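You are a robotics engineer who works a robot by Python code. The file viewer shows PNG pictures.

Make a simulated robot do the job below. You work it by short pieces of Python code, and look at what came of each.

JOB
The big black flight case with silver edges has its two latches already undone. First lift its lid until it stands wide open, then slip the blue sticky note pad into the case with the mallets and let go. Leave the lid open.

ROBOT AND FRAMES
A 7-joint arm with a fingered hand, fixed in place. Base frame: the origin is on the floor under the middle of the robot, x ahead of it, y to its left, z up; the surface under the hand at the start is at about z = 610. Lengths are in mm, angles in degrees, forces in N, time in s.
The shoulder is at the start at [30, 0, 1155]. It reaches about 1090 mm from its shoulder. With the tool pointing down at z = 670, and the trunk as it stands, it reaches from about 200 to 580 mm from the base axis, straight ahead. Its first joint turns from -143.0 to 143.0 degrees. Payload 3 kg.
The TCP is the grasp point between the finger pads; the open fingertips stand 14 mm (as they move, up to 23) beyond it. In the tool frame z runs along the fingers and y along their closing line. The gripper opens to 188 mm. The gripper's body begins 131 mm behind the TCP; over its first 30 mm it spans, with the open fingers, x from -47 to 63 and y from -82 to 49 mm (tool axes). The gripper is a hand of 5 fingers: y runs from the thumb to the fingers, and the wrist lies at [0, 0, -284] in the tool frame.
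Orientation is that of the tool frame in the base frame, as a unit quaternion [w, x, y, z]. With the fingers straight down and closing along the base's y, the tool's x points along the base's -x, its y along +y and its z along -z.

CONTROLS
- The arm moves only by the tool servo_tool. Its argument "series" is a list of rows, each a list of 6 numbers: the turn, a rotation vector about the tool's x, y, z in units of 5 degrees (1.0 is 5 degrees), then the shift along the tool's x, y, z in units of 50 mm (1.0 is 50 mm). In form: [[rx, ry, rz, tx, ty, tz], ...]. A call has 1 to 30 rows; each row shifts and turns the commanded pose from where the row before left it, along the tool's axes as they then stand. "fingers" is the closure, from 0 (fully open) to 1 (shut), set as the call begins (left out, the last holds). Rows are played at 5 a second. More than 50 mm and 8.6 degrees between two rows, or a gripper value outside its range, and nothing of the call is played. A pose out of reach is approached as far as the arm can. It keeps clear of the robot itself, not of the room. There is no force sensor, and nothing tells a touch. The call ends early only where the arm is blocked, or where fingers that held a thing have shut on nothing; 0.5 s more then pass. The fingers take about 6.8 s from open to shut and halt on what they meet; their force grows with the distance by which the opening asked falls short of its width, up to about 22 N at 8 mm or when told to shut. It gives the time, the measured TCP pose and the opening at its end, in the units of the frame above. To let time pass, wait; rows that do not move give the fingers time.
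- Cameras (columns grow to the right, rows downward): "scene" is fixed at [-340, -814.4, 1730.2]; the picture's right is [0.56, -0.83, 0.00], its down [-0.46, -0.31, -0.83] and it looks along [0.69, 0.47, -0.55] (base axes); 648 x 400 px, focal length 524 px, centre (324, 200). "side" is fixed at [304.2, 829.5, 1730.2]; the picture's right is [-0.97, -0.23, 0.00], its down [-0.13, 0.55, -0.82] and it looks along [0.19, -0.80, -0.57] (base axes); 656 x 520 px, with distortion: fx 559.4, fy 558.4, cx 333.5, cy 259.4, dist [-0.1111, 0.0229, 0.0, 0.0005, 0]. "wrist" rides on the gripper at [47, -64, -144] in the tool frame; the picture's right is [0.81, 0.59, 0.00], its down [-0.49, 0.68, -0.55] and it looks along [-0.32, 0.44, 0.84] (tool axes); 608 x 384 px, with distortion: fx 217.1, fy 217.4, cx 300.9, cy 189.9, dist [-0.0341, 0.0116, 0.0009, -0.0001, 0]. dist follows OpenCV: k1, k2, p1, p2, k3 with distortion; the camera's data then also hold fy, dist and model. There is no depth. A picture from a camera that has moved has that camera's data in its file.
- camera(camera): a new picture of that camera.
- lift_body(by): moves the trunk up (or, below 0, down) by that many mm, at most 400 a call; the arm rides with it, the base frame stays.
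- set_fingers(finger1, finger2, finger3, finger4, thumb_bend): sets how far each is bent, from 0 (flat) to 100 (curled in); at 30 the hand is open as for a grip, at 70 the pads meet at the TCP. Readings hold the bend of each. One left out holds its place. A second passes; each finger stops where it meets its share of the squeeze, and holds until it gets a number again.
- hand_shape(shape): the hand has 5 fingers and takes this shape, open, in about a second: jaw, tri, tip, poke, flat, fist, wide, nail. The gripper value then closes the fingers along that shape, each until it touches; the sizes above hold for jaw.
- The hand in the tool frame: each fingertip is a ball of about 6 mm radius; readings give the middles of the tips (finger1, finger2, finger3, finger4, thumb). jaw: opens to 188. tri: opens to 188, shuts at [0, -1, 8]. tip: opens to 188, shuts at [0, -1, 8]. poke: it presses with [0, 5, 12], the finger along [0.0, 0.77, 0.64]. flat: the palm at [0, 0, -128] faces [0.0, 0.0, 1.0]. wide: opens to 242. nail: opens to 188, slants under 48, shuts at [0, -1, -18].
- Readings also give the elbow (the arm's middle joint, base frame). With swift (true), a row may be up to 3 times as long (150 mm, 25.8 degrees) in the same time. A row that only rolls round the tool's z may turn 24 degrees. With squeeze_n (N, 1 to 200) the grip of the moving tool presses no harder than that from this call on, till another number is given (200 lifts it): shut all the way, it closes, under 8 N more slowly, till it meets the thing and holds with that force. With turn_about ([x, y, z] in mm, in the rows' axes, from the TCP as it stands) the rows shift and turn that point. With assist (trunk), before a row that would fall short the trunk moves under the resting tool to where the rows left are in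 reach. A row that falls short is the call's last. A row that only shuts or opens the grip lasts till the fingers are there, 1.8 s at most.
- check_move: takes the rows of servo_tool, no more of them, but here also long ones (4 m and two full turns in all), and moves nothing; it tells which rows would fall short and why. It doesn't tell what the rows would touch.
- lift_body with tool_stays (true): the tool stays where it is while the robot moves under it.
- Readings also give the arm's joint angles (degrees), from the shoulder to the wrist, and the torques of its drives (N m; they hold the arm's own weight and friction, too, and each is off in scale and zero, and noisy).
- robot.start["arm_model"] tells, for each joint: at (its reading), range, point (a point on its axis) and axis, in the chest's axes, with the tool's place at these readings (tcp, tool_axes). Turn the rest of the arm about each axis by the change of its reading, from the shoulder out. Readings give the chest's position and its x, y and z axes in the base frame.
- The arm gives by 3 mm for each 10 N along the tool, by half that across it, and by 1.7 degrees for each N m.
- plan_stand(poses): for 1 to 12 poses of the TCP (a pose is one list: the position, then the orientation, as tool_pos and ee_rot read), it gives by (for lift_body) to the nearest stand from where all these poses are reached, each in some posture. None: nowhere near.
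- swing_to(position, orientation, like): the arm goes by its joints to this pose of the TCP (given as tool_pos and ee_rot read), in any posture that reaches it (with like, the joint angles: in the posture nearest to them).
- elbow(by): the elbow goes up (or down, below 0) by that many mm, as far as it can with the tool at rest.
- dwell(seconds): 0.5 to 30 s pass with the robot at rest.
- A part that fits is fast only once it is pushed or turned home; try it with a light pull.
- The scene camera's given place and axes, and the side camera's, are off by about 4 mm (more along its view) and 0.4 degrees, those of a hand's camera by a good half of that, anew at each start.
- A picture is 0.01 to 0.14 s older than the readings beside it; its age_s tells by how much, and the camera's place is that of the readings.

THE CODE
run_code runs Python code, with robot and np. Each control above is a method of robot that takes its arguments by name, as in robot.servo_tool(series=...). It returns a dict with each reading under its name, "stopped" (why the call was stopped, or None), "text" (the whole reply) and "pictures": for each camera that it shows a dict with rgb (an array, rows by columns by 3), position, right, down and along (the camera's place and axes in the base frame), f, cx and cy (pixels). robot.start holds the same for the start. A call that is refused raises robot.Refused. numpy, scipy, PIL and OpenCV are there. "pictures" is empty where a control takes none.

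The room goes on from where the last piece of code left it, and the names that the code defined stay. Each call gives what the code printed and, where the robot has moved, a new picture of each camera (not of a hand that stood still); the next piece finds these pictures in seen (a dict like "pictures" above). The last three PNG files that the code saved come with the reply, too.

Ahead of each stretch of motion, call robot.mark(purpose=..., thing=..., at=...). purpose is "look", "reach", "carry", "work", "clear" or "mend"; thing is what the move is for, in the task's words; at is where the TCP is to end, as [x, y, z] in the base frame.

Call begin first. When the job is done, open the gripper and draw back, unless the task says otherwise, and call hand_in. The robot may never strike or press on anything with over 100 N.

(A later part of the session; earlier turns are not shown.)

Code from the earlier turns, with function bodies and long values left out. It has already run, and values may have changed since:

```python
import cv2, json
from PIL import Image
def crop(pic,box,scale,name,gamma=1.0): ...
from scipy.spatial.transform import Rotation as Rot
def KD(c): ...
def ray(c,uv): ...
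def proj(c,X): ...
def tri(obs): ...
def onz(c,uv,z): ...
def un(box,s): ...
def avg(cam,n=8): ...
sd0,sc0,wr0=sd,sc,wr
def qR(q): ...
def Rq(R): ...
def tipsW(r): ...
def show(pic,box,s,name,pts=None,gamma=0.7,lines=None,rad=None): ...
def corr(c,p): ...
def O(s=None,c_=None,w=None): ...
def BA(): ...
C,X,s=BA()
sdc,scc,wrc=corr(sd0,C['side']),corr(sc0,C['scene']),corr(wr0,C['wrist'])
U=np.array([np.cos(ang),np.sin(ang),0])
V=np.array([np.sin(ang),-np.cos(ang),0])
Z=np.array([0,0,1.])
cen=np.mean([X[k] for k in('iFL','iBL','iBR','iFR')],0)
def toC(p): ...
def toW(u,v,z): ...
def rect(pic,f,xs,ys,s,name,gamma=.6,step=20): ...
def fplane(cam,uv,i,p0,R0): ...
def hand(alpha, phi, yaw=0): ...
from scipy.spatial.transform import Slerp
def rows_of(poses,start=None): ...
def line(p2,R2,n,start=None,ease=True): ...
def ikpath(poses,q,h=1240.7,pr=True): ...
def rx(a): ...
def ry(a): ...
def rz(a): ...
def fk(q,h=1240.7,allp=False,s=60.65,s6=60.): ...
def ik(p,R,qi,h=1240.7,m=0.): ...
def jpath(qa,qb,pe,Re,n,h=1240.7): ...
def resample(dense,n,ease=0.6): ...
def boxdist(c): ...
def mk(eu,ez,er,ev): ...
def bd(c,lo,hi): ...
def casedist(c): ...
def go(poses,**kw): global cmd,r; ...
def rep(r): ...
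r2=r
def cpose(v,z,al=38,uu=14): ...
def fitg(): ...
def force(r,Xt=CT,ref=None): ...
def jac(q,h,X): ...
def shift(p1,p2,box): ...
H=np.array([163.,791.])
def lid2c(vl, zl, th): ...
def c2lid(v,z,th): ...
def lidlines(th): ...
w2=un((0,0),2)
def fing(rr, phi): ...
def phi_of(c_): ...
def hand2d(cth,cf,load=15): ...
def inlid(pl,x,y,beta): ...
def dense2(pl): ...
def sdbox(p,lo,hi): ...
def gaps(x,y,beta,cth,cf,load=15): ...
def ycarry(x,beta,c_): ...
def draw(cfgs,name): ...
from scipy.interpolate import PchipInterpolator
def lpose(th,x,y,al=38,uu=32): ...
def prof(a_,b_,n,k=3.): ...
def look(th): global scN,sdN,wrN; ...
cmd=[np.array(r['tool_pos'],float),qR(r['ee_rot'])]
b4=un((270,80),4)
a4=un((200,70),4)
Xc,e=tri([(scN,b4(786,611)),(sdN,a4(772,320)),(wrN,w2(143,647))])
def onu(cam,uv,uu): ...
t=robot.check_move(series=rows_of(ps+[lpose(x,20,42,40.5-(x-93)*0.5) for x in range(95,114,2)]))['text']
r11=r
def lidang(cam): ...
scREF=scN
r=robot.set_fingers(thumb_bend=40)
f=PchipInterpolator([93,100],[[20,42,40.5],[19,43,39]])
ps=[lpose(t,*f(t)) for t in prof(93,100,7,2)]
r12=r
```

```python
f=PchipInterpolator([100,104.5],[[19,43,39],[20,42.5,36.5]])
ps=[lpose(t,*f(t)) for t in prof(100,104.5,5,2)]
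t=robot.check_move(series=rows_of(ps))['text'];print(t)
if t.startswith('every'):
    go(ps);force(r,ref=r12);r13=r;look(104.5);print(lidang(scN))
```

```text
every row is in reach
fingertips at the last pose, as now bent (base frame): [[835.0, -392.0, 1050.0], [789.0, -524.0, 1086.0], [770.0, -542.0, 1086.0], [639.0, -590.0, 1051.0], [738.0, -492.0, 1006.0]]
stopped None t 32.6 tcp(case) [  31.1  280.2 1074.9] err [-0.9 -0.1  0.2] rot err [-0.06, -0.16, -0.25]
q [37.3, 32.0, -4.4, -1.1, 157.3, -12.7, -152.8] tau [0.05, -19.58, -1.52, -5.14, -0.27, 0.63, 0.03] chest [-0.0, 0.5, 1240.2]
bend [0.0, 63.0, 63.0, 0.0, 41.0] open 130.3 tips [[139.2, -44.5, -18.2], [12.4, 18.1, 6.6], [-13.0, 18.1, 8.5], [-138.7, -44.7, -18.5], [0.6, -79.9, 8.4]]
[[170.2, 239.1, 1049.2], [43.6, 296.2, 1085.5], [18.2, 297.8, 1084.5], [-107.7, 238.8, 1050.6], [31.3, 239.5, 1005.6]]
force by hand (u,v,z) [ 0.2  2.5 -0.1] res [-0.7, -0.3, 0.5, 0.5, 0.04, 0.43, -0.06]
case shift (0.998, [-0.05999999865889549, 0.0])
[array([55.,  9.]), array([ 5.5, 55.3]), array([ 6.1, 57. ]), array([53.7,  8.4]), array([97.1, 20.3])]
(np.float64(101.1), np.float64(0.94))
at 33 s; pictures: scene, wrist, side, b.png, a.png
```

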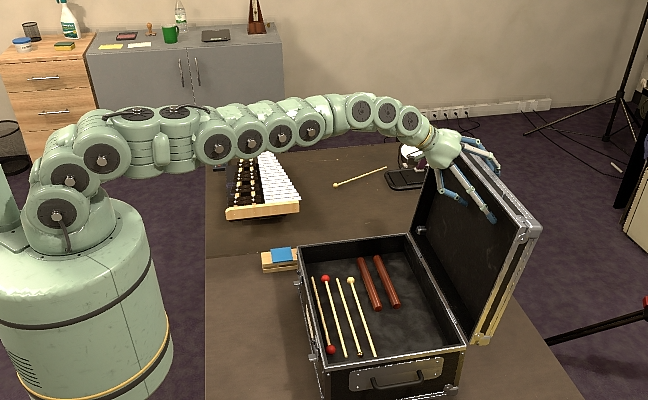

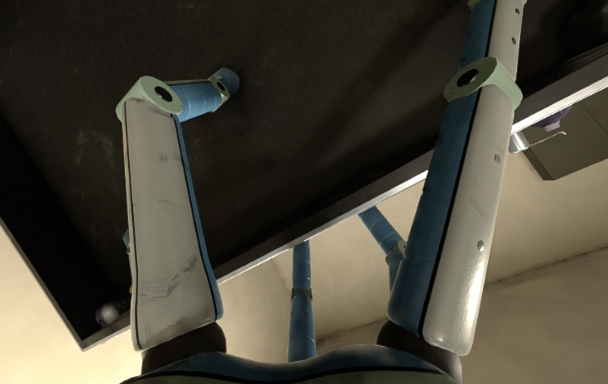

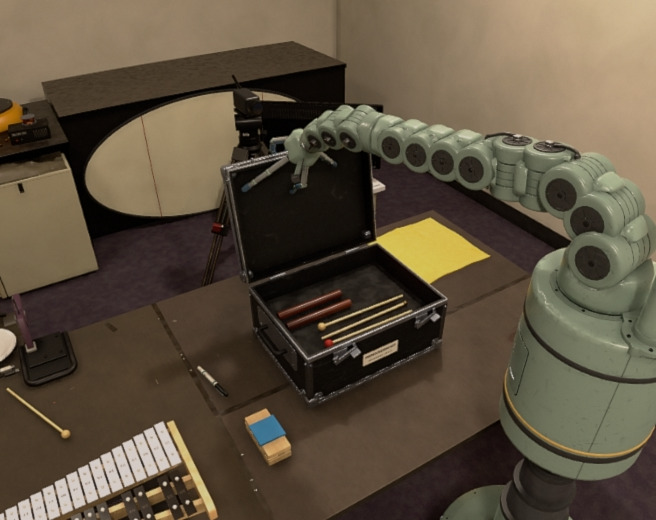

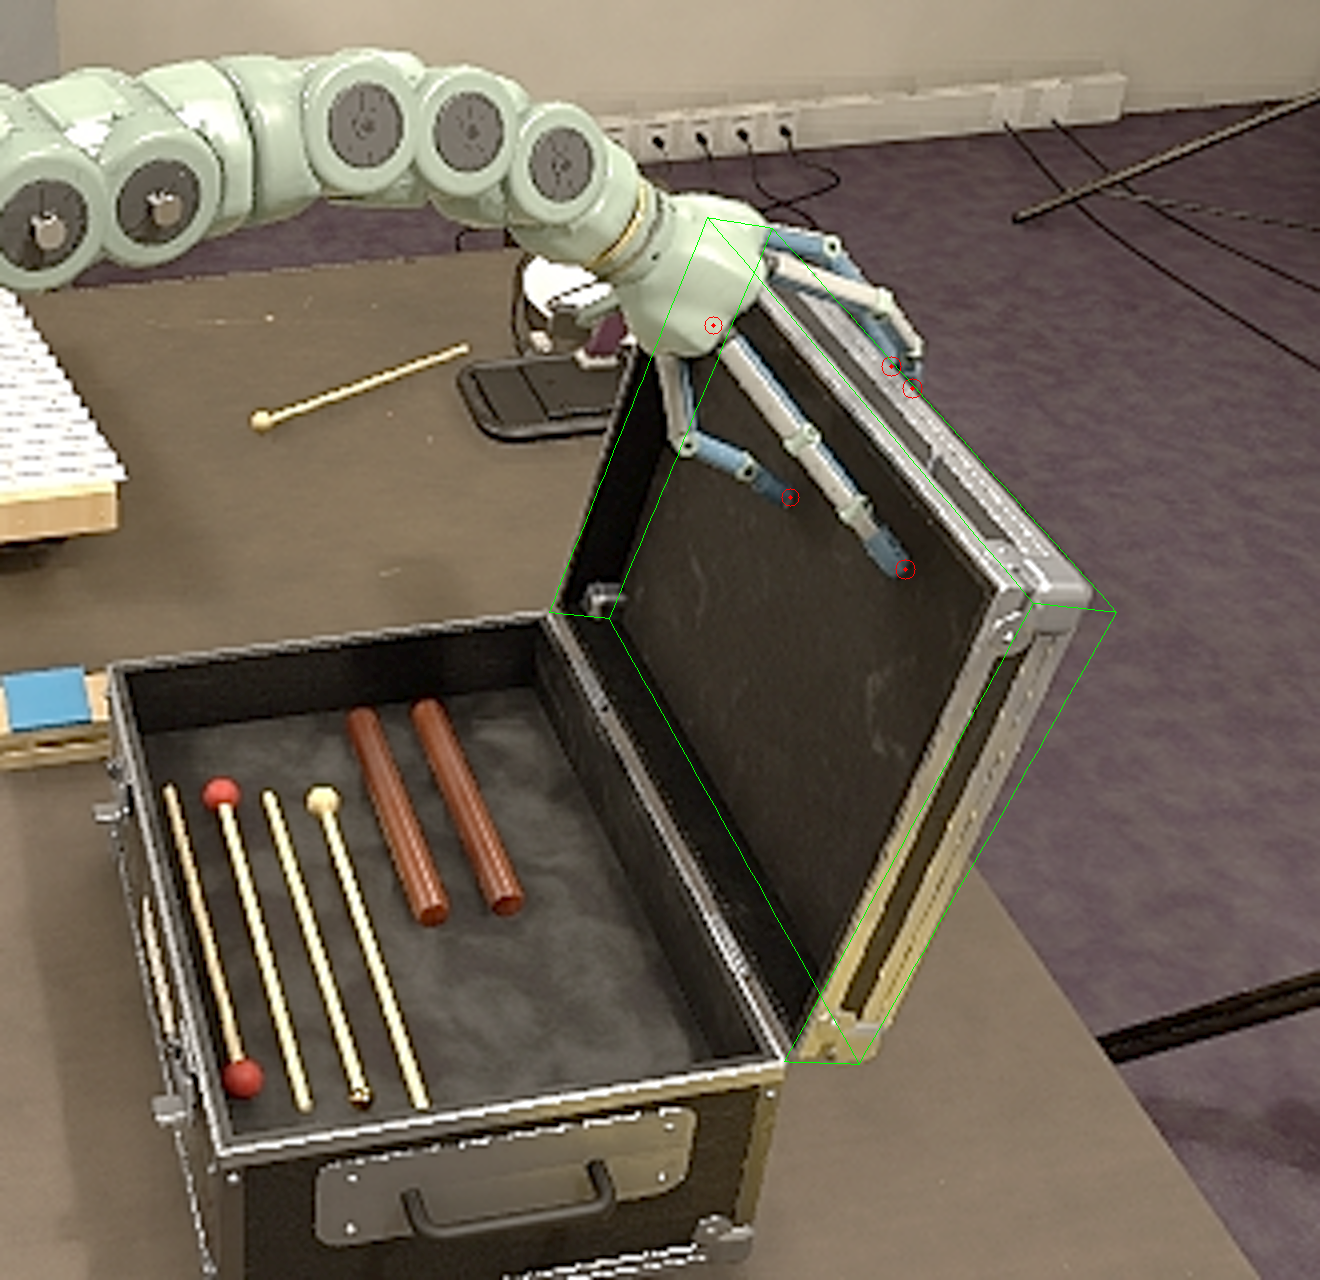

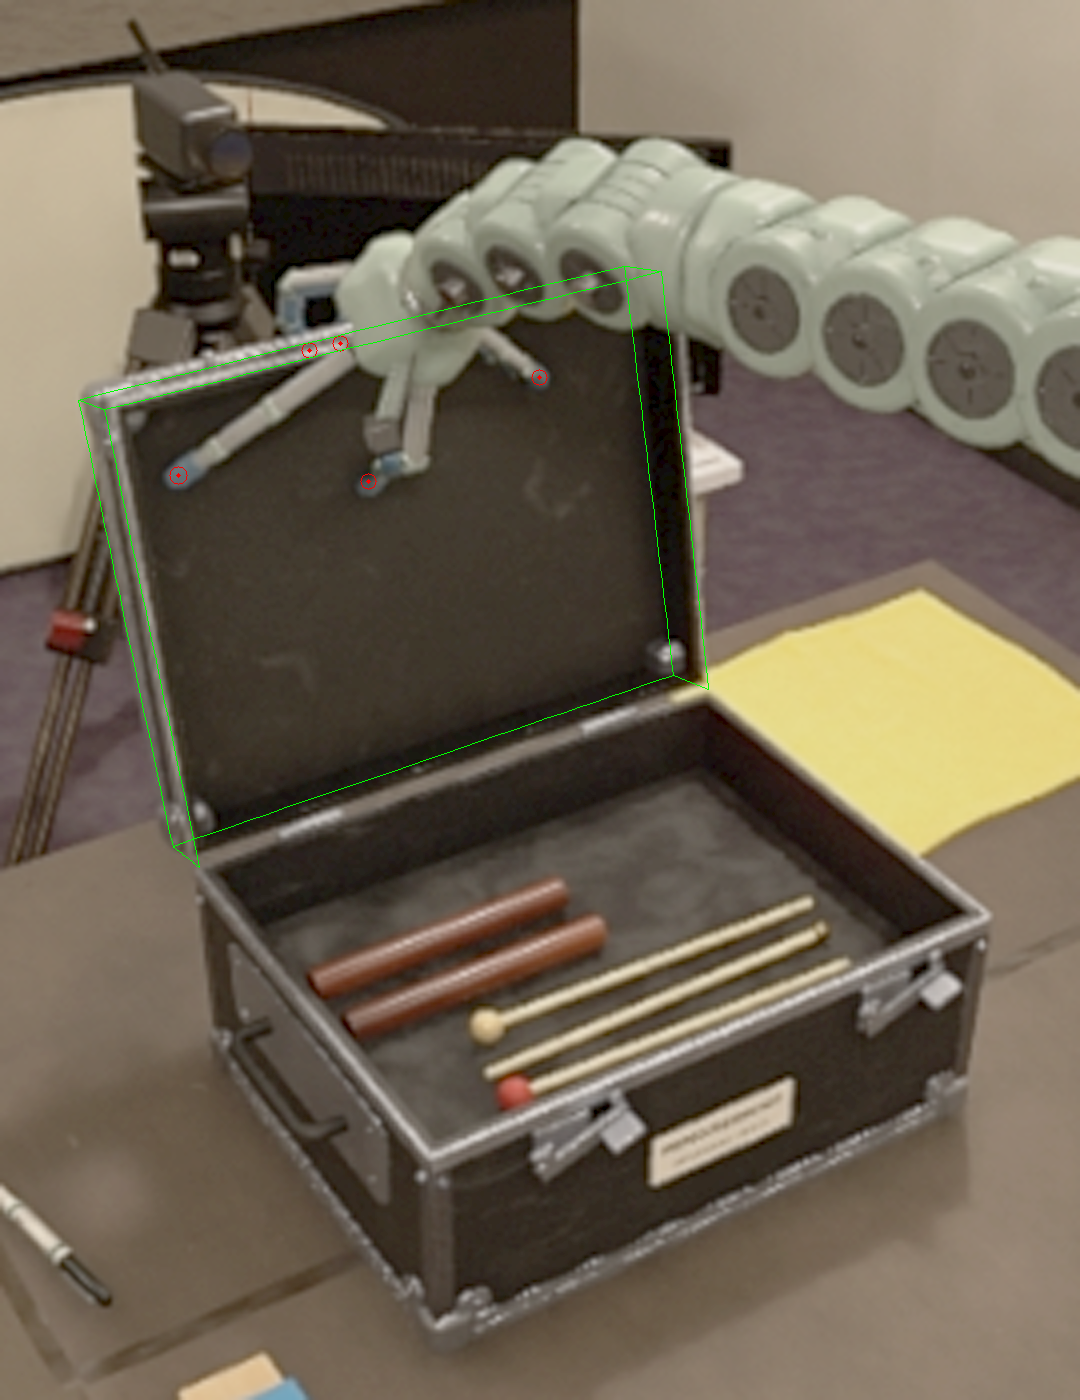

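```python
for nm,s_,c_ in[('red head',(514,1093),(221,795)),('wood head',(486,1025),(322,801)),('brass',(821,931),(360,1097)),('end4',(812,902),(422,1105)),('clave1 R',(600,930),(432,910)),('clave2 R',(561,890),(506,900)),('clave1 L',(355,1025),(360,720)),('clave2 L',(316,983),(426,711))]:
    Xc,e=tri([(sdN,a4(*s_)),(scN,b4(*c_))]);print(nm,toC(Xc),e)
print('floor corner',onu(sdN,a4(703,768),-206),onu(scN,b4(533,685),206))
rect(sdN,lambda x,y:toW(x,y,728),(240,-240),(190,-190),2.5,'a.png')
rect(scN,lambda x,y:toW(x,y,728),(240,-240),(190,-190),2.5,'b.png')
im1=cv2.resize(sd0['rgb'][400:475,235:300],None,fx=12,fy=12,interpolation=cv2.INTER_CUBIC);im2=cv2.resize(sc0['rgb'][220:295,250:305],None,fx=12,fy=12,interpolation=cv2.INTER_CUBIC)
Image.fromarray(np.hstack([im1,im2])).save('c.png')
```

```text
red head [119.1 -98.9 742.5] [array([0.2, 0.3]), array([ 0.2, -0.2])]
wood head [100.5 -31.9 741.7] [array([0.1, 0.1]), array([ 0.1, -0.1])]
brass [-150.7  -66.7  738.6] [array([-0., -0.]), array([-0.,  0.])]
end4 [-165.1  -34.5  738.9] [array([-0.6, -0.6]), array([-0.7,  0.7])]
clave1 R [-16.9  12.9 743.1] [array([-0.3, -0.4]), array([-0.4,  0.4])]
clave2 R [-17.2  63.1 744. ] [array([-0.1, -0.1]), array([-0.1,  0.1])]
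clave1 L [175.5  12.6 744. ] [array([-0.2, -0.2]), array([-0.2,  0.2])]
clave2 L [177.8  63.1 743.6] [array([0.1, 0.1]), array([ 0.1, -0.1])]
floor corner [-206.   154.3  726.3] [206.  153.8 731. ]
at 33 s; pictures: a.png, b.png, c.png
```

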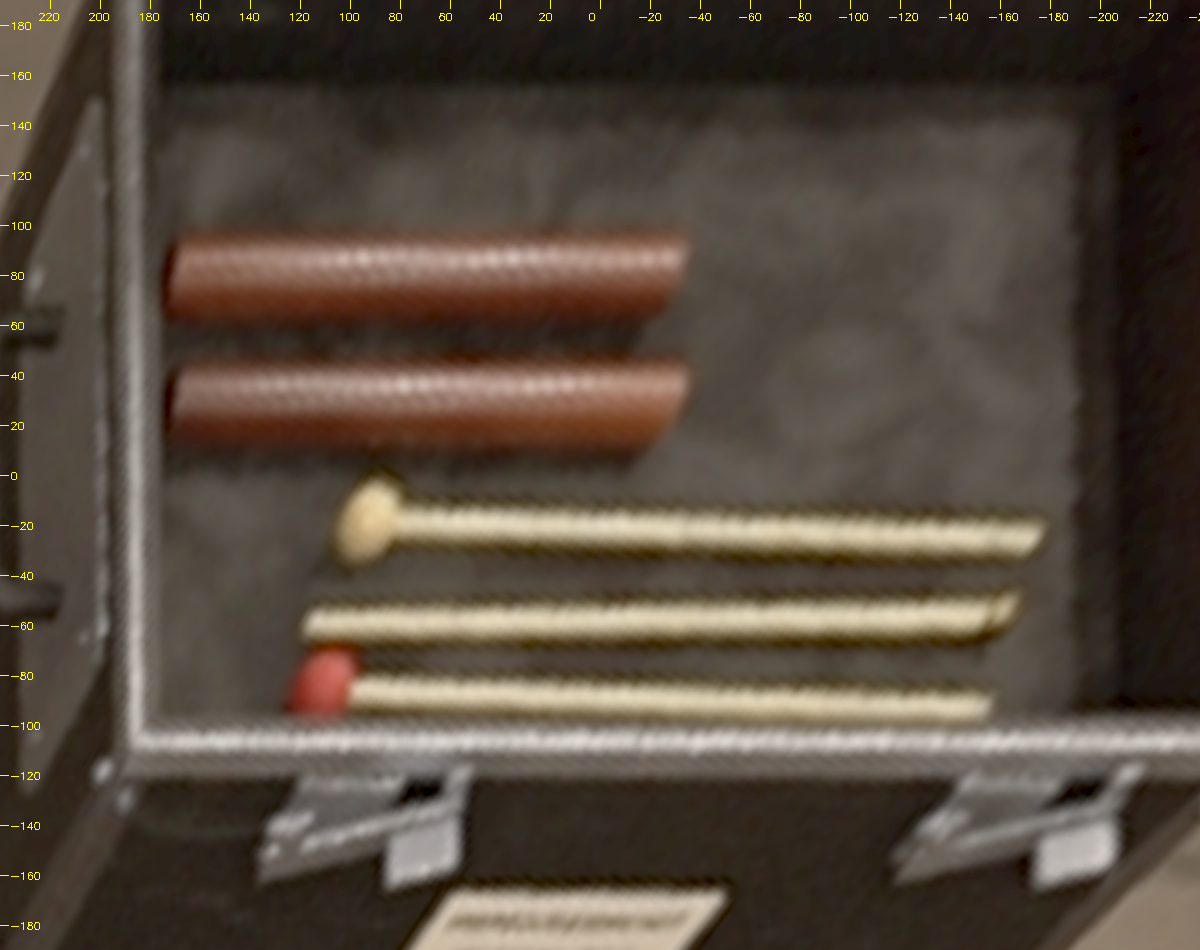

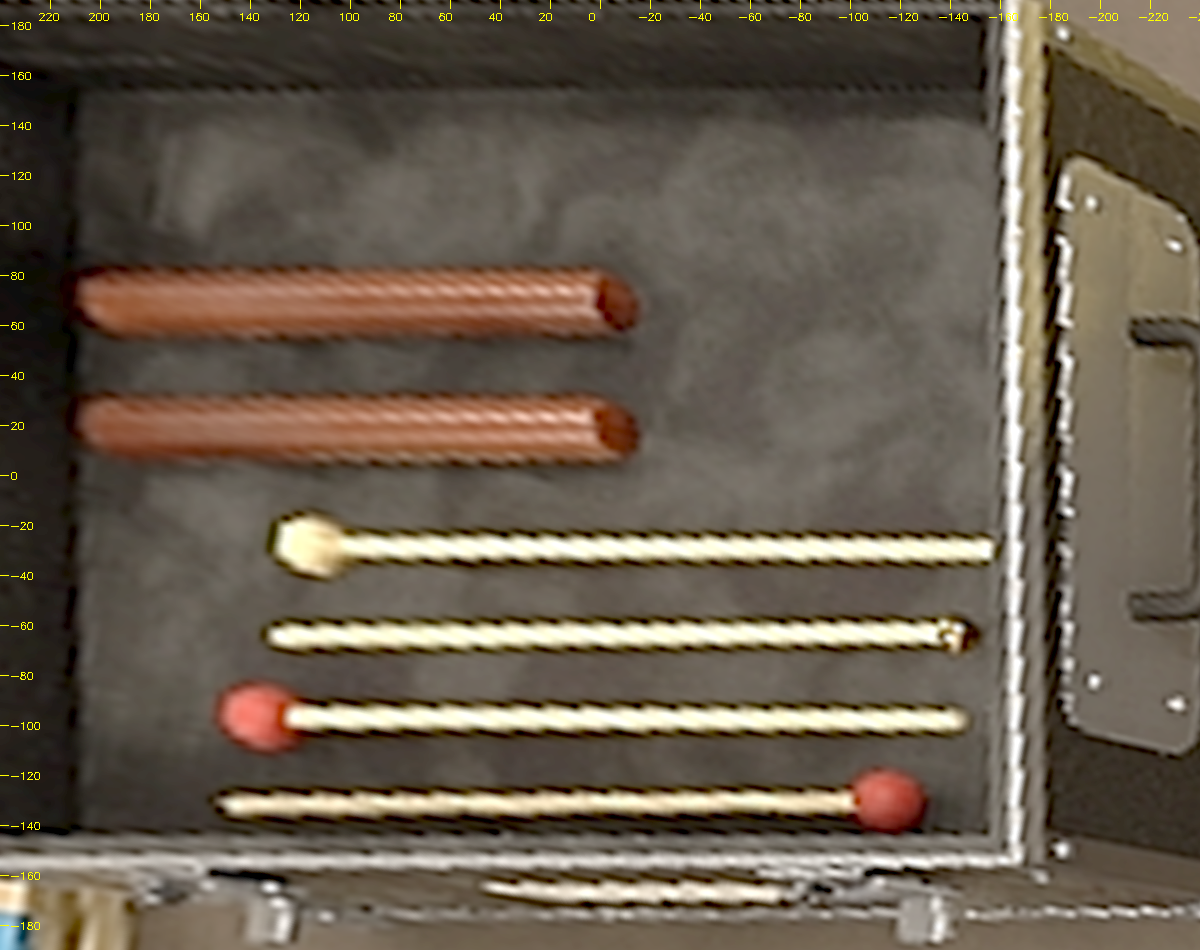

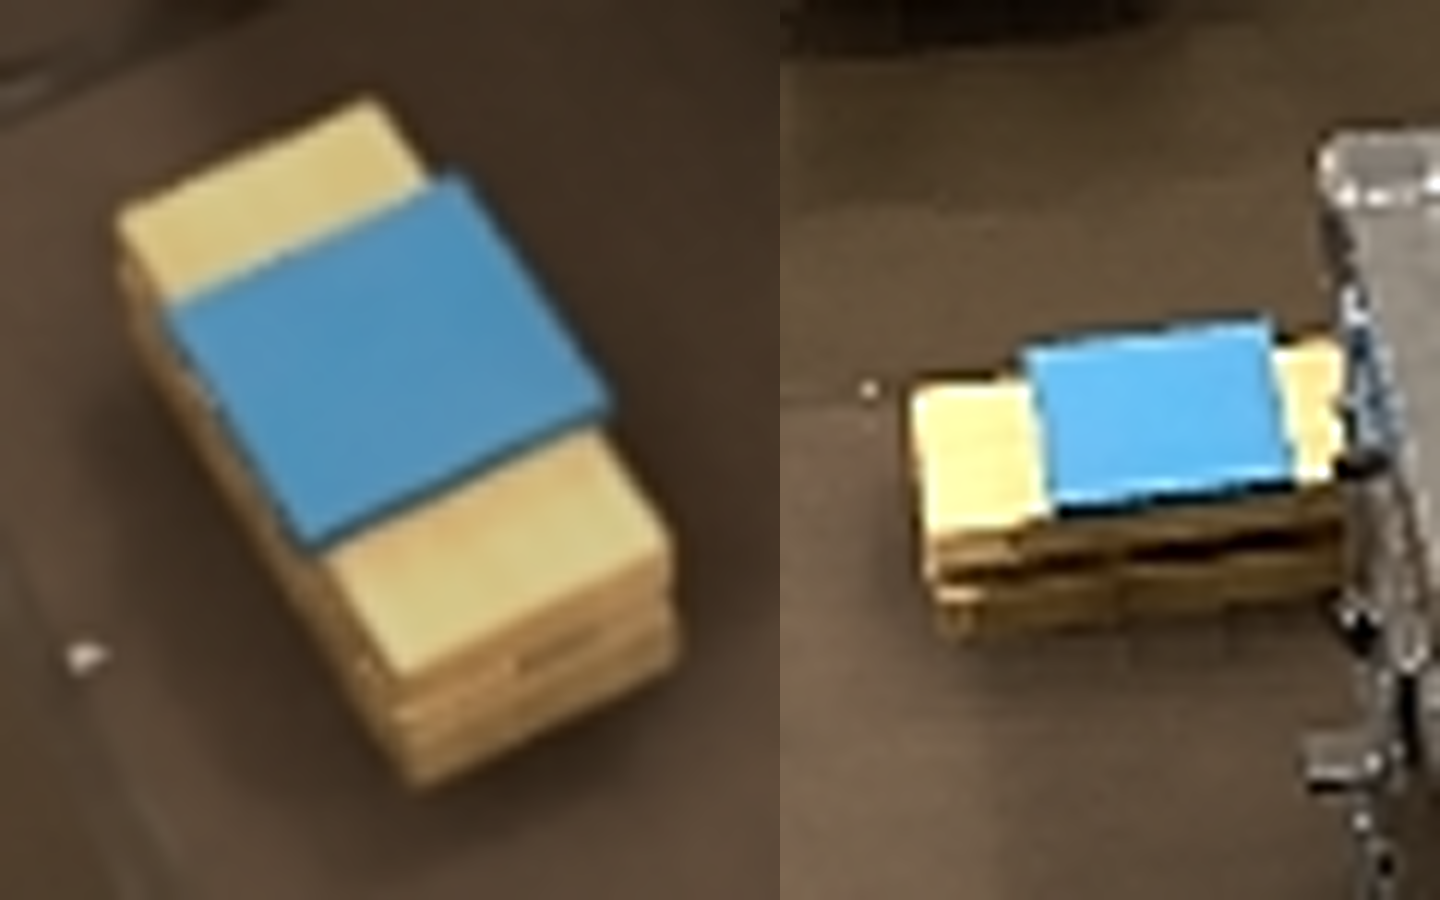

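```python
def down(thumb_az):
    a_=np.radians(thumb_az);y=-np.array([np.cos(a_),np.sin(a_),0]);z=-Z;return np.array([np.cross(y,z),y,z]).T
Rg=down(45.15);Rp=down(90.15)
pg=toW(345,-198,661);pp_=toW(-115,62,746)
for h in(1240,1200,1160,1120,1080):
    print(h)
    for p,R in((pg,Rg),(pg+Z*220,Rg),(toW(150,-100,870),down(65)),(pp_+Z*110,Rp),(pp_,Rp)):
        az=np.degrees(np.arctan2(p[1],p[0]-30))
        q,e=ik(p,R,np.array([-az,30,0,5,0,20,100.]),h);print('   ',q,round(e,1))
print(robot.plan_stand(poses=[list(map(float,p))+Rq(R) for p,R in((pg,Rg),(pg+Z*200,Rg),(pp_+Z*110,Rp),(pp_,Rp))])['text'])
```

```text
1240
    [ -3.7  37.    0.    4.5   0.   15.4 138.5] 42.1
    [ -8.3  29.    3.2   5.9  -0.4  23.1 136.8] 0.0
    [17.1 25.8 -0.2 12.4  0.1 17.7 98.1] 0.0
    [44.4 36.6 -0.  -5.5 -0.  30.1 45.4] 15.3
    [44.4 37.  -0.  -0.4 -0.  21.8 45.4] 38.5
1200
    [ -3.7  37.    0.    2.5   0.   18.7 138.5] 22.8
    [ -7.9  27.2   3.    6.6  -0.9  24.  137.1] 0.0
    [17.1 24.  -0.1 12.9  0.1 18.8 98.1] 0.0
    [44.4 35.3 -0.  -5.5 -0.  31.6 45.4] 11.8
    [44.4 37.  -0.  -2.5 -0.  25.1 45.4] 27.2
1160
    [ -3.7  37.    0.    0.3   0.   22.2 138.5] 7.0
    [ -7.5  25.8   2.7   6.8  -1.2  25.2 137.4] 0.0
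    [17.  22.4 -0.1 13.1  0.1 20.1 98.1] 0.0
    [44.5 34.  -0.  -5.6 -0.  33.  45.4] 10.0
    [44.4 37.  -0.  -4.6 -0.  28.2 45.4] 19.2
1120
    [ -6.7  35.2   2.    1.2   1.2  23.3 137.2] 0.0
    [ -7.   24.6   2.4   6.5  -1.3  26.8 137.6] 0.0
    [17.  21.1 -0.  13.   0.  21.7 98.1] 0.0
    [44.5 32.7 -0.  -5.6 -0.  34.3 45.4] 10.0
    [44.4 36.3 -0.  -5.5 -0.  30.4 45.4] 14.2
1080
    [ -7.9  32.3   2.9   3.8   0.8  22.6 136.7] 0.0
    [ -6.7  23.7   2.1   5.6  -1.4  28.8 137.7] 0.0
    [17.  19.9 -0.  12.5  0.  23.5 98.1] 0.0
    [44.4 31.4 -0.  -5.6 -0.  35.6 45.4] 11.8
    [44.4 35.  -0.  -5.6 -0.  31.9 45.4] 11.2
by: None
at 33 s; pictures: scene, wrist, side
```

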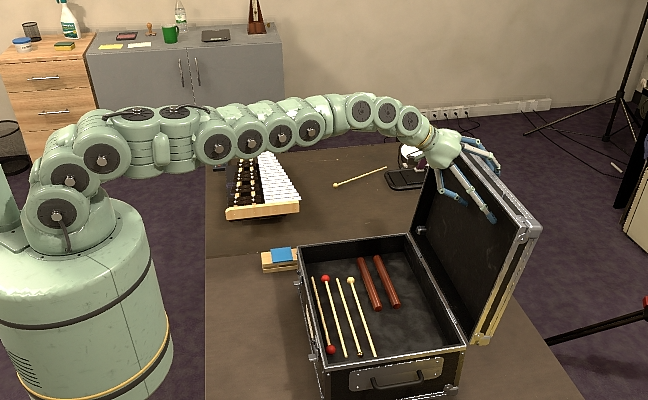

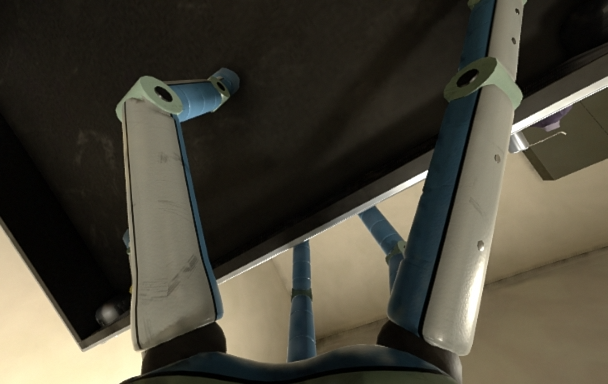

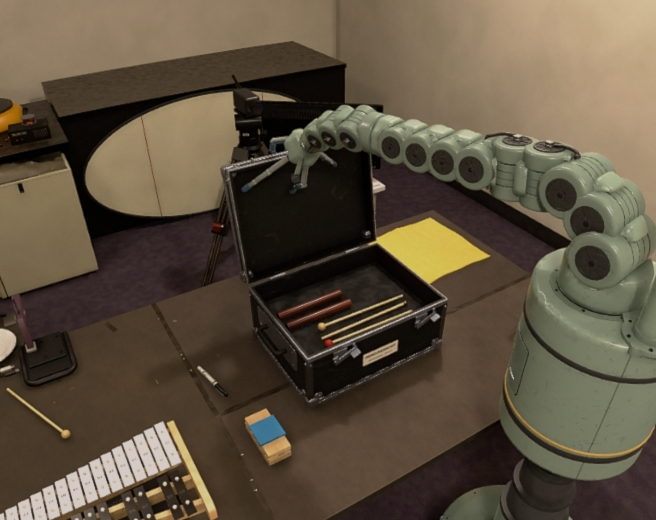

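```python
e1,e2=onz(sdc,(500,420),610),onz(sdc,(320,519),610);d_=(e2-e1)/np.linalg.norm(e2-e1);print('table edge dist',np.linalg.norm(np.cross(e1*[1,1,0],d_)))
def bez(Ps,k):
    Ps=[np.array(p) for p in Ps]
    while len(Ps)>1: Ps=[p*(1-k)+q*k for p,q in zip(Ps[:-1],Ps[1:])]
    return Ps[0]
zt=cmd[1][:,2];up=cmd[1][:,1]
back=[(cmd[0]-zt*d+up*e,cmd[1]) for d,e in((2,1),(5,2),(9,3.5),(15,5),(25,8),(41,11),(64,14))]
hov=toW(349,-198,890)
pA=back[-1][0];sl=Slerp([0,1],Rot.from_matrix([cmd[1],Rg]))
dense=[(bez([pA,pA-zt*130-V*60,toW(300,-150,1080),hov],k),sl(np.clip((k-0.08)/0.92,0,1)**1.15).as_matrix()) for k in np.linspace(0,1,120)]
trav=resample(dense,23)[1:]
ps=back+trav
rw=np.array(rows_of(ps));print(len(ps),np.linalg.norm(rw[:,:3],axis=1).max()*5,np.linalg.norm(rw[:,3:],axis=1)*50)
ft=np.array([[138,-45,-19],[34,47,8],[-34,47,8],[-138,-45,-19],[0,-70,8]])
for p,R in ps[5:16]: print(toC(p),[(c2lid(*toC(x)[1:],101)-[-161,791]).round().tolist() for x in p+ft@R.T])
print(robot.check_move(series=rows_of(ps))['text'])
```

```text
table edge dist 183.6117278902232
29 5.648488528749997 [ 2.2  3.2  4.3  6.2 10.4 16.3 23.2 37.3 31.3 32.8 32.2 32.1 32.1 32.1
 32.2 32.1 32.1 31.9 31.7 31.5 31.2 30.8 30.3 29.8 29.3 28.7 24.2 15.9
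  7.9]
[  32.   253.8 1107.9] [[28.0, -8.0], [-43.0, 56.0], [-43.0, 56.0], [28.0, -8.0], [62.0, 6.0]]
[  32.   237.1 1124. ] [[15.0, -27.0], [-56.0, 37.0], [-56.0, 37.0], [15.0, -27.0], [50.0, -14.0]]
[  35.7  202.4 1137.2] [[9.0, -64.0], [-62.0, 0.0], [-62.0, 0.0], [9.0, -64.0], [43.0, -50.0]]
[  43.7  172.9 1144. ] [[3.0, -89.0], [-64.0, -28.0], [-62.0, -31.0], [11.0, -100.0], [42.0, -82.0]]
[  55.8  142.7 1147.3] [[-2.0, -112.0], [-62.0, -55.0], [-56.0, -62.0], [19.0, -140.0], [43.0, -114.0]]
[  70.4  114.  1147.3] [[-5.0, -131.0], [-56.0, -80.0], [-48.0, -92.0], [28.0, -178.0], [47.0, -144.0]]
[  86.8   86.5 1144.5] [[-4.0, -148.0], [-48.0, -104.0], [-37.0, -120.0], [40.0, -214.0], [53.0, -172.0]]
[ 104.4   60.2 1139.5] [[-2.0, -164.0], [-37.0, -126.0], [-24.0, -147.0], [53.0, -248.0], [61.0, -198.0]]
[ 123.1   35.  1132.5] [[3.0, -178.0], [-25.0, -147.0], [-9.0, -173.0], [67.0, -280.0], [70.0, -222.0]]
[ 142.3   10.8 1123.7] [[10.0, -190.0], [-10.0, -168.0], [7.0, -197.0], [81.0, -311.0], [81.0, -244.0]]
[ 161.9  -12.4 1113.3] [[18.0, -201.0], [6.0, -187.0], [25.0, -221.0], [97.0, -339.0], [93.0, -264.0]]
would fall short: row 25, 26, 27, 28, 29 (row 25: joint 5 at its end (1 is at the shoulder); short by 15.0 mm and 3.0 degrees; another posture of the arm reaches the last pose; with assist the robot looks for a place from which the rows are in reach)
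fingertips at the last pose, as now bent (base frame): [[780.0, -25.0, 908.0], [647.0, 18.0, 882.0], [628.0, 37.0, 881.0], [583.0, 170.0, 907.0], [706.0, 97.0, 881.0]]
at 33 s; pictures: scene, wrist, side
```

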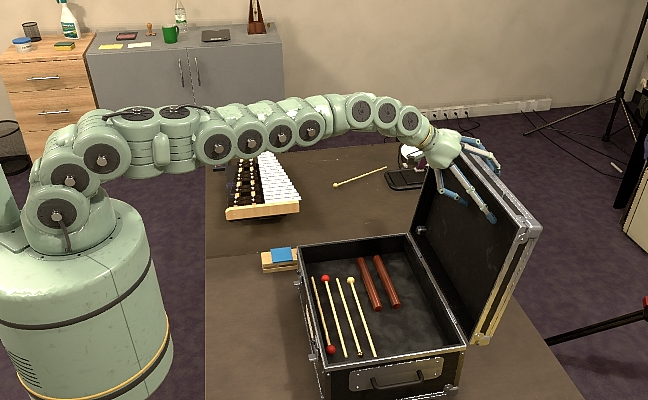

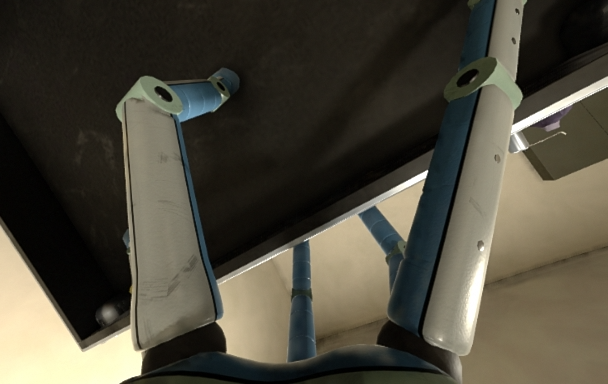

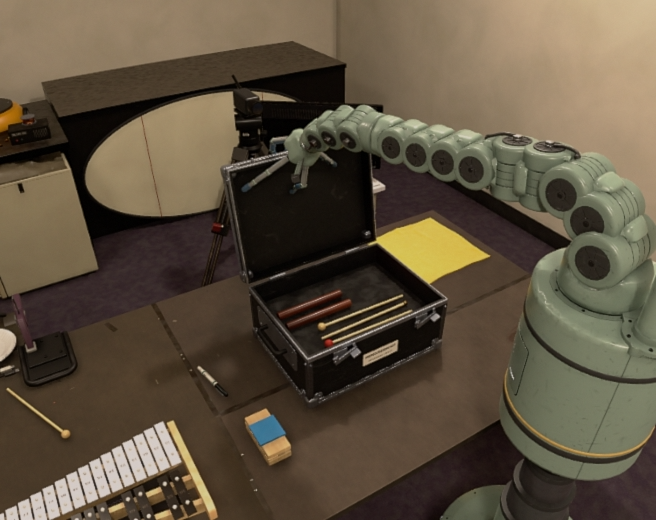

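```python
def circ(rad,z): 
    a_=np.linspace(0,2*np.pi,25);p=np.c_[rad*np.cos(a_),rad*np.sin(a_),a_*0+z];return list(zip(p[:-1],p[1:]))
show(sdN,(420,200,656,520),3,'a.png',None,lines=circ(150,800)+circ(150,1100))
show(scN,(0,180,260,400),3,'b.png',None,lines=circ(150,800)+circ(150,1100))
back=[(cmd[0]-zt*d+up*e,cmd[1]) for d,e in((2,1),(5,2),(9,3.5),(15,5),(25,8),(41,10),(62,9),(85,3),(107,-6),(126,-16),(138,-24))]
print(toC(back[-1][0]),robot.check_move(series=rows_of(back))['text'])
q=np.array(r['joint angles'])
for p,R in back: q,e=ik(p,R,q)
qh,e=ik(hov,Rg,np.array([-4,29,0,6,0,23,137.]));print(q,qh,e)
for k in np.linspace(0,1,11):
    p,R=fk(q+(qh-q)*k);print(toC(p),'lid y max',max(c2lid(*toC(x)[1:],101)[1]-791 for x in p+ft@R.T).round(),'z min',(p+ft@R.T)[:,2].min().round())
```

```text
[  32.   155.1 1137.5] every row is in reach
fingertips at the last pose, as now bent (base frame): [[746.0, -304.0, 1113.0], [699.0, -434.0, 1148.0], [681.0, -453.0, 1148.0], [550.0, -501.0, 1113.0], [649.0, -404.0, 1069.0]]
[  59.    16.7  -26.8   15.5  164.    -3.9 -121. ] [ -4.1  28.9   0.2   5.7  -0.   23.6 138.7] 0.00108620840189384
[  32.   155.1 1137.5] lid y max -46.0 z min 1076.0
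[ 150.1  166.3 1172.3] lid y max -40.0 z min 1103.0
[ 265.5  146.4 1196.5] lid y max -57.0 z min 1093.0
[ 367.3   99.9 1204.9] lid y max -96.0 z min 1083.0
[ 447.1   35.4 1193.6] lid y max -154.0 z min 1070.0
[ 499.7  -36.7 1161.8] lid y max -218.0 z min 1053.0
[ 522.2 -105.6 1111.7] lid y max -269.0 z min 1035.0
[ 514.8 -161.6 1049.5] lid y max -309.0 z min 1004.0
[ 479.7 -197.6  984.1] lid y max -313.0 z min 948.0
[ 421.9 -209.6  927. ] lid y max -281.0 z min 906.0
[ 349. -198.  890.] lid y max -241.0 z min 882.0
at 33 s; pictures: scene, wrist, side, a.png, b.png
```

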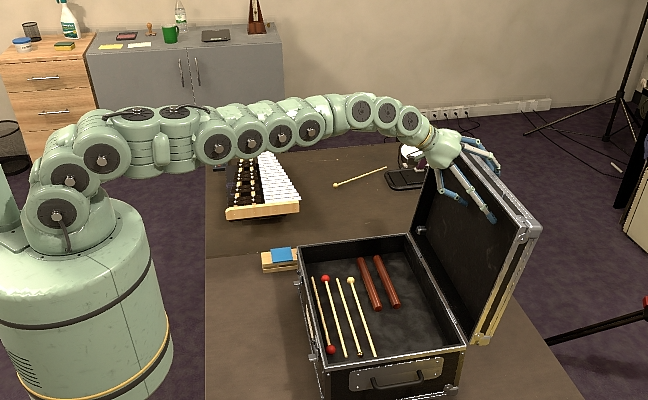

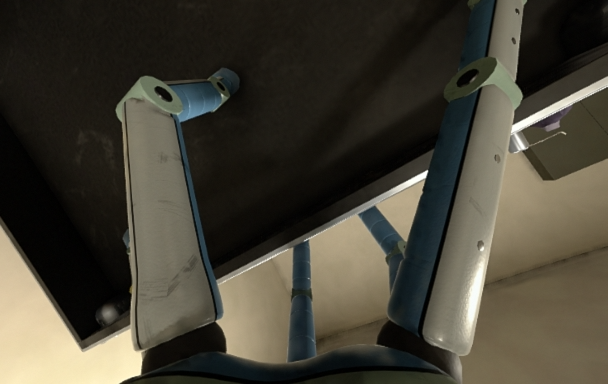

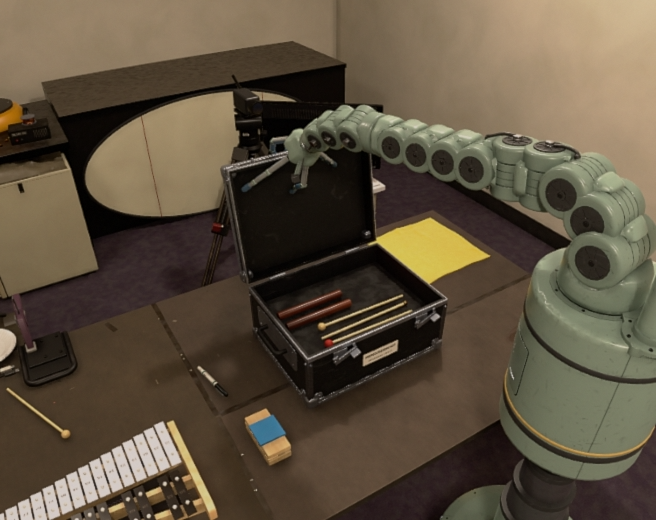

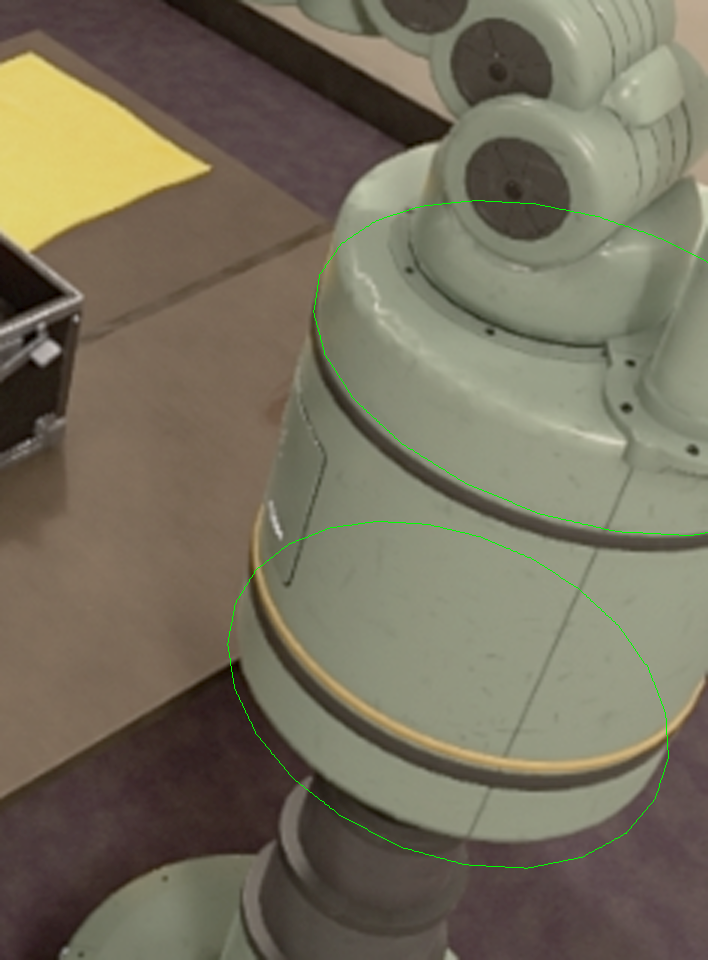

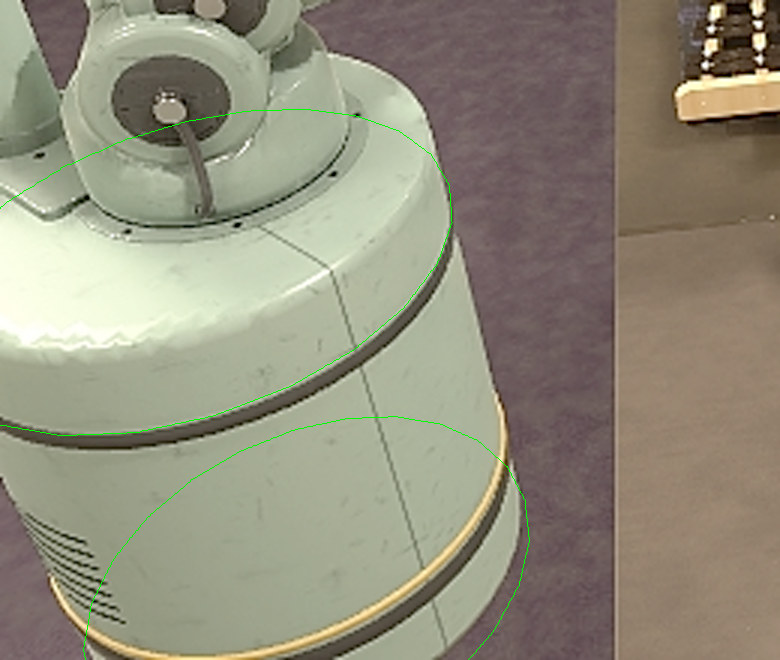

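```python
back=[(cmd[0]-zt*d+up*e,cmd[1]) for d,e in((2,1),(5,2),(9,3.5),(15,5),(25,8),(41,11),(64,13))]
pA=back[-1][0];pB=toW(170,-20,1080);RB=hand(50,270,yaw=22)@rz(45)
print('thumb az',np.degrees(np.arctan2(-RB[1,1],-RB[0,1])))
sl=Slerp([0,1],Rot.from_matrix([cmd[1],RB]))
ks=np.cumsum([.7,.85,1,1,1,1,1,1,1,.9,.6,.3]);ks/=ks[-1]
trav=[(bez([pA,pA-zt*55-V*45,toW(110,50,1140),pB],k),sl(np.clip((k-0.1)/0.9,0,1)**1.2).as_matrix()) for k in ks]
ps=back+trav
rw=np.array(rows_of(ps));print(np.linalg.norm(rw[:,:3],axis=1).max()*5,np.linalg.norm(rw[:,3:],axis=1)*50)
t=robot.check_move(series=rows_of(ps))['text'];print(t)
if t.startswith('every') and np.linalg.norm(rw[:,:3],axis=1).max()*5<8.5:
    robot.mark(purpose='clear',thing='lid of the flight case',at=[float(x) for x in pB])
    go(ps,fingers=0.42);r14=r
    scN=corr(avg('scene',2),C['scene']);print(lidang(scN),shift(sc0,scN,(340,378,455,400)))
    q=np.array(r['joint angles'])
    for k in np.linspace(0,1,11):
        p,R=fk(q+(qh-q)*k);print(toC(p),'lid y max',max(c2lid(*toC(x)[1:],101)[1]-791 for x in p+ft@R.T).round(),'z min',(p+ft@R.T)[:,2].min().round())
```

```text
thumb az 104.60371955710514
4.399658809346496 [ 2.2  3.2  4.3  6.2 10.4 16.3 23.1 19.2 23.3 27.8 28.5 29.4 30.2 31.
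 31.5 31.8 28.8 19.2  9.6]
every row is in reach
fingertips at the last pose, as now bent (base frame): [[736.0, -106.0, 1137.0], [669.0, -223.0, 1089.0], [649.0, -234.0, 1076.0], [522.0, -229.0, 1011.0], [637.0, -144.0, 1037.0]]
stopped None t 36.9 tcp(case) [ 167.4  -21.  1079.3] err [-2.6 -1.  -0.7] rot err [0.06, 0.08, -0.27]
q [22.7, 13.3, -8.3, 25.7, 138.9, 1.4, -77.8] tau [-0.82, -14.21, -1.54, -3.03, 0.24, 0.44, -0.05] chest [-0.1, 0.5, 1240.2]
bend [0.0, 47.0, 47.0, 0.0, 47.0] open 108.2 tips [[139.2, -44.5, -18.2], [34.8, 48.6, 7.9], [-36.3, 49.5, 6.7], [-138.7, -44.7, -18.5], [-0.3, -61.6, 7.5]]
[[302.7, -33.7, 1136.1], [177.5, 29.1, 1111.2], [115.6, 12.5, 1080.3], [63.7, -98.7, 1010.2], [196.6, -64.0, 1045.3]]
(np.float64(101.1), np.float64(0.94)) (0.998, [-0.05000000074505806, 0.009999999776482582])
[ 168.2  -19.3 1076.2] lid y max -191.0 z min 1008.0
[ 266.4  -19.8 1089.9] lid y max -194.0 z min 1001.0
[ 353.6  -44.1 1098.5] lid y max -215.0 z min 1003.0
[ 422.4  -85.6 1098.4] lid y max -251.0 z min 1008.0
[ 468.8 -135.4 1087.1] lid y max -293.0 z min 1013.0
[ 491.7 -184.2 1063.7] lid y max -335.0 z min 1016.0
[ 492.5 -223.5 1029.7] lid y max -367.0 z min 985.0
[ 474.4 -246.8  989.1] lid y max -365.0 z min 951.0
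[ 441.4 -250.1  947.6] lid y max -338.0 z min 920.0
[ 398.1 -232.9  912.2] lid y max -294.0 z min 892.0
[ 349. -198.  890.] lid y max -241.0 z min 882.0
at 37 s; pictures: scene, wrist, side
```

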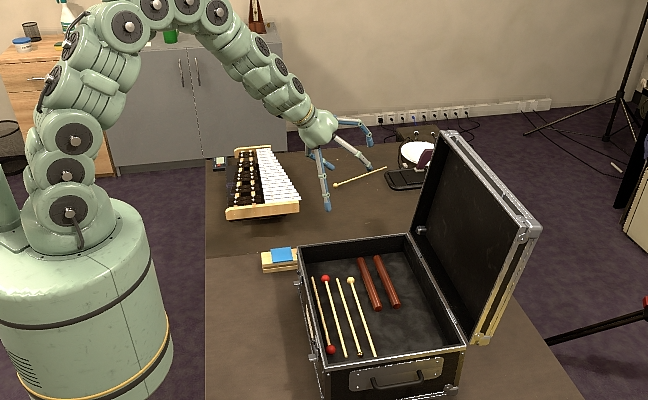

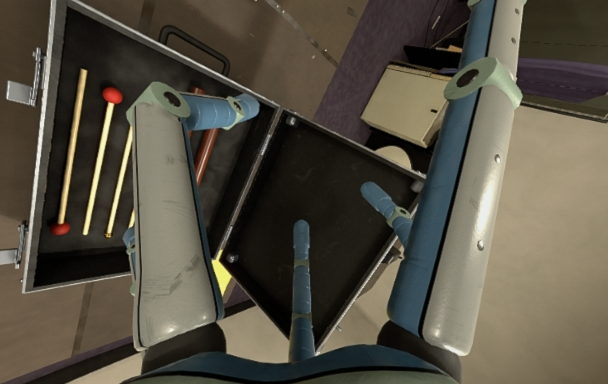

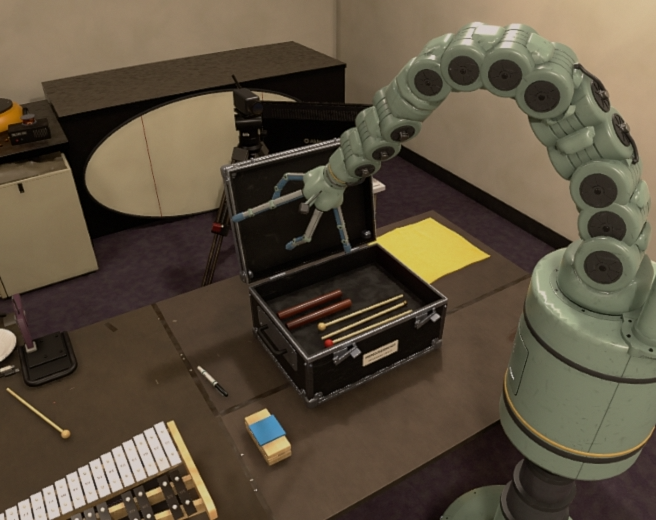

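```python
wr14=avg('wrist',2)
hov=toW(353,-198,870)
qh,e=ik(hov,Rg,np.array([-4,29,0,6,0,23,137.]));print(qh,e)
robot.mark(purpose='reach',thing='blue sticky note pad',at=[float(x) for x in toW(353,-198,661)])
r=robot.swing_to(position=[float(x) for x in hov],orientation=Rq(Rg),like=[float(x) for x in qh]);cmd=[hov.copy(),Rg.copy()];rep(r)
r15=r;wr15=avg('wrist',3)
if r['stopped'] is None and np.linalg.norm(np.array(r['tool_pos'])-hov)<10:
    r=robot.lift_body(by=-135);cmd[0]=cmd[0]-135*Z;rep(r)
    r16=r;wr16=avg('wrist',3);sd16=avg('side',3);sc16=avg('scene',3)
```

```text
[ -4.3  30.2   0.1   4.6   0.   23.7 138.9] 0.004437080646288629
stopped None t 41.7 tcp(case) [ 352.2 -197.5  869.6] err [-0.8  0.5 -0.4] rot err [-0.04, -0.11, 0.07]
q [-8.1, 30.7, 2.8, 3.8, 0.3, 24.3, 137.3] tau [-0.24, -17.87, -1.95, -3.18, 0.14, -0.02, -0.05] chest [-1.3, 0.3, 1239.8]
bend [0.0, 47.0, 47.0, 0.0, 47.0] open 108.2 tips [[139.2, -44.5, -18.2], [34.8, 48.6, 7.9], [-36.3, 49.5, 6.7], [-138.7, -44.7, -18.5], [-0.3, -61.6, 7.5]]
[[396.5, -58.2, 887.5], [303.5, -162.8, 861.7], [302.7, -233.9, 863.0], [397.1, -336.1, 888.3], [413.8, -197.7, 862.1]]
stopped None t 44.1 tcp(case) [ 353.5 -197.7  736.2] err [0.5 0.3 1.2] rot err [-0.04, -0.11, -0.08]
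q [-6.2, 30.8, 1.4, 3.7, 0.2, 24.3, 138.1] tau [0.24, -17.36, -1.62, -0.87, 0.24, 0.13, -0.02] chest [-0.7, 0.0, 1106.7]
bend [0.0, 47.0, 47.0, 0.0, 47.0] open 108.2 tips [[139.2, -44.5, -18.2], [34.8, 48.6, 7.9], [-36.3, 49.5, 6.7], [-138.7, -44.7, -18.5], [-0.3, -61.6, 7.5]]
[[398.2, -58.5, 754.1], [305.0, -162.8, 728.3], [304.0, -233.9, 729.6], [398.0, -336.4, 754.9], [415.1, -198.1, 728.7]]
at 44 s; pictures: scene, wrist, side
```

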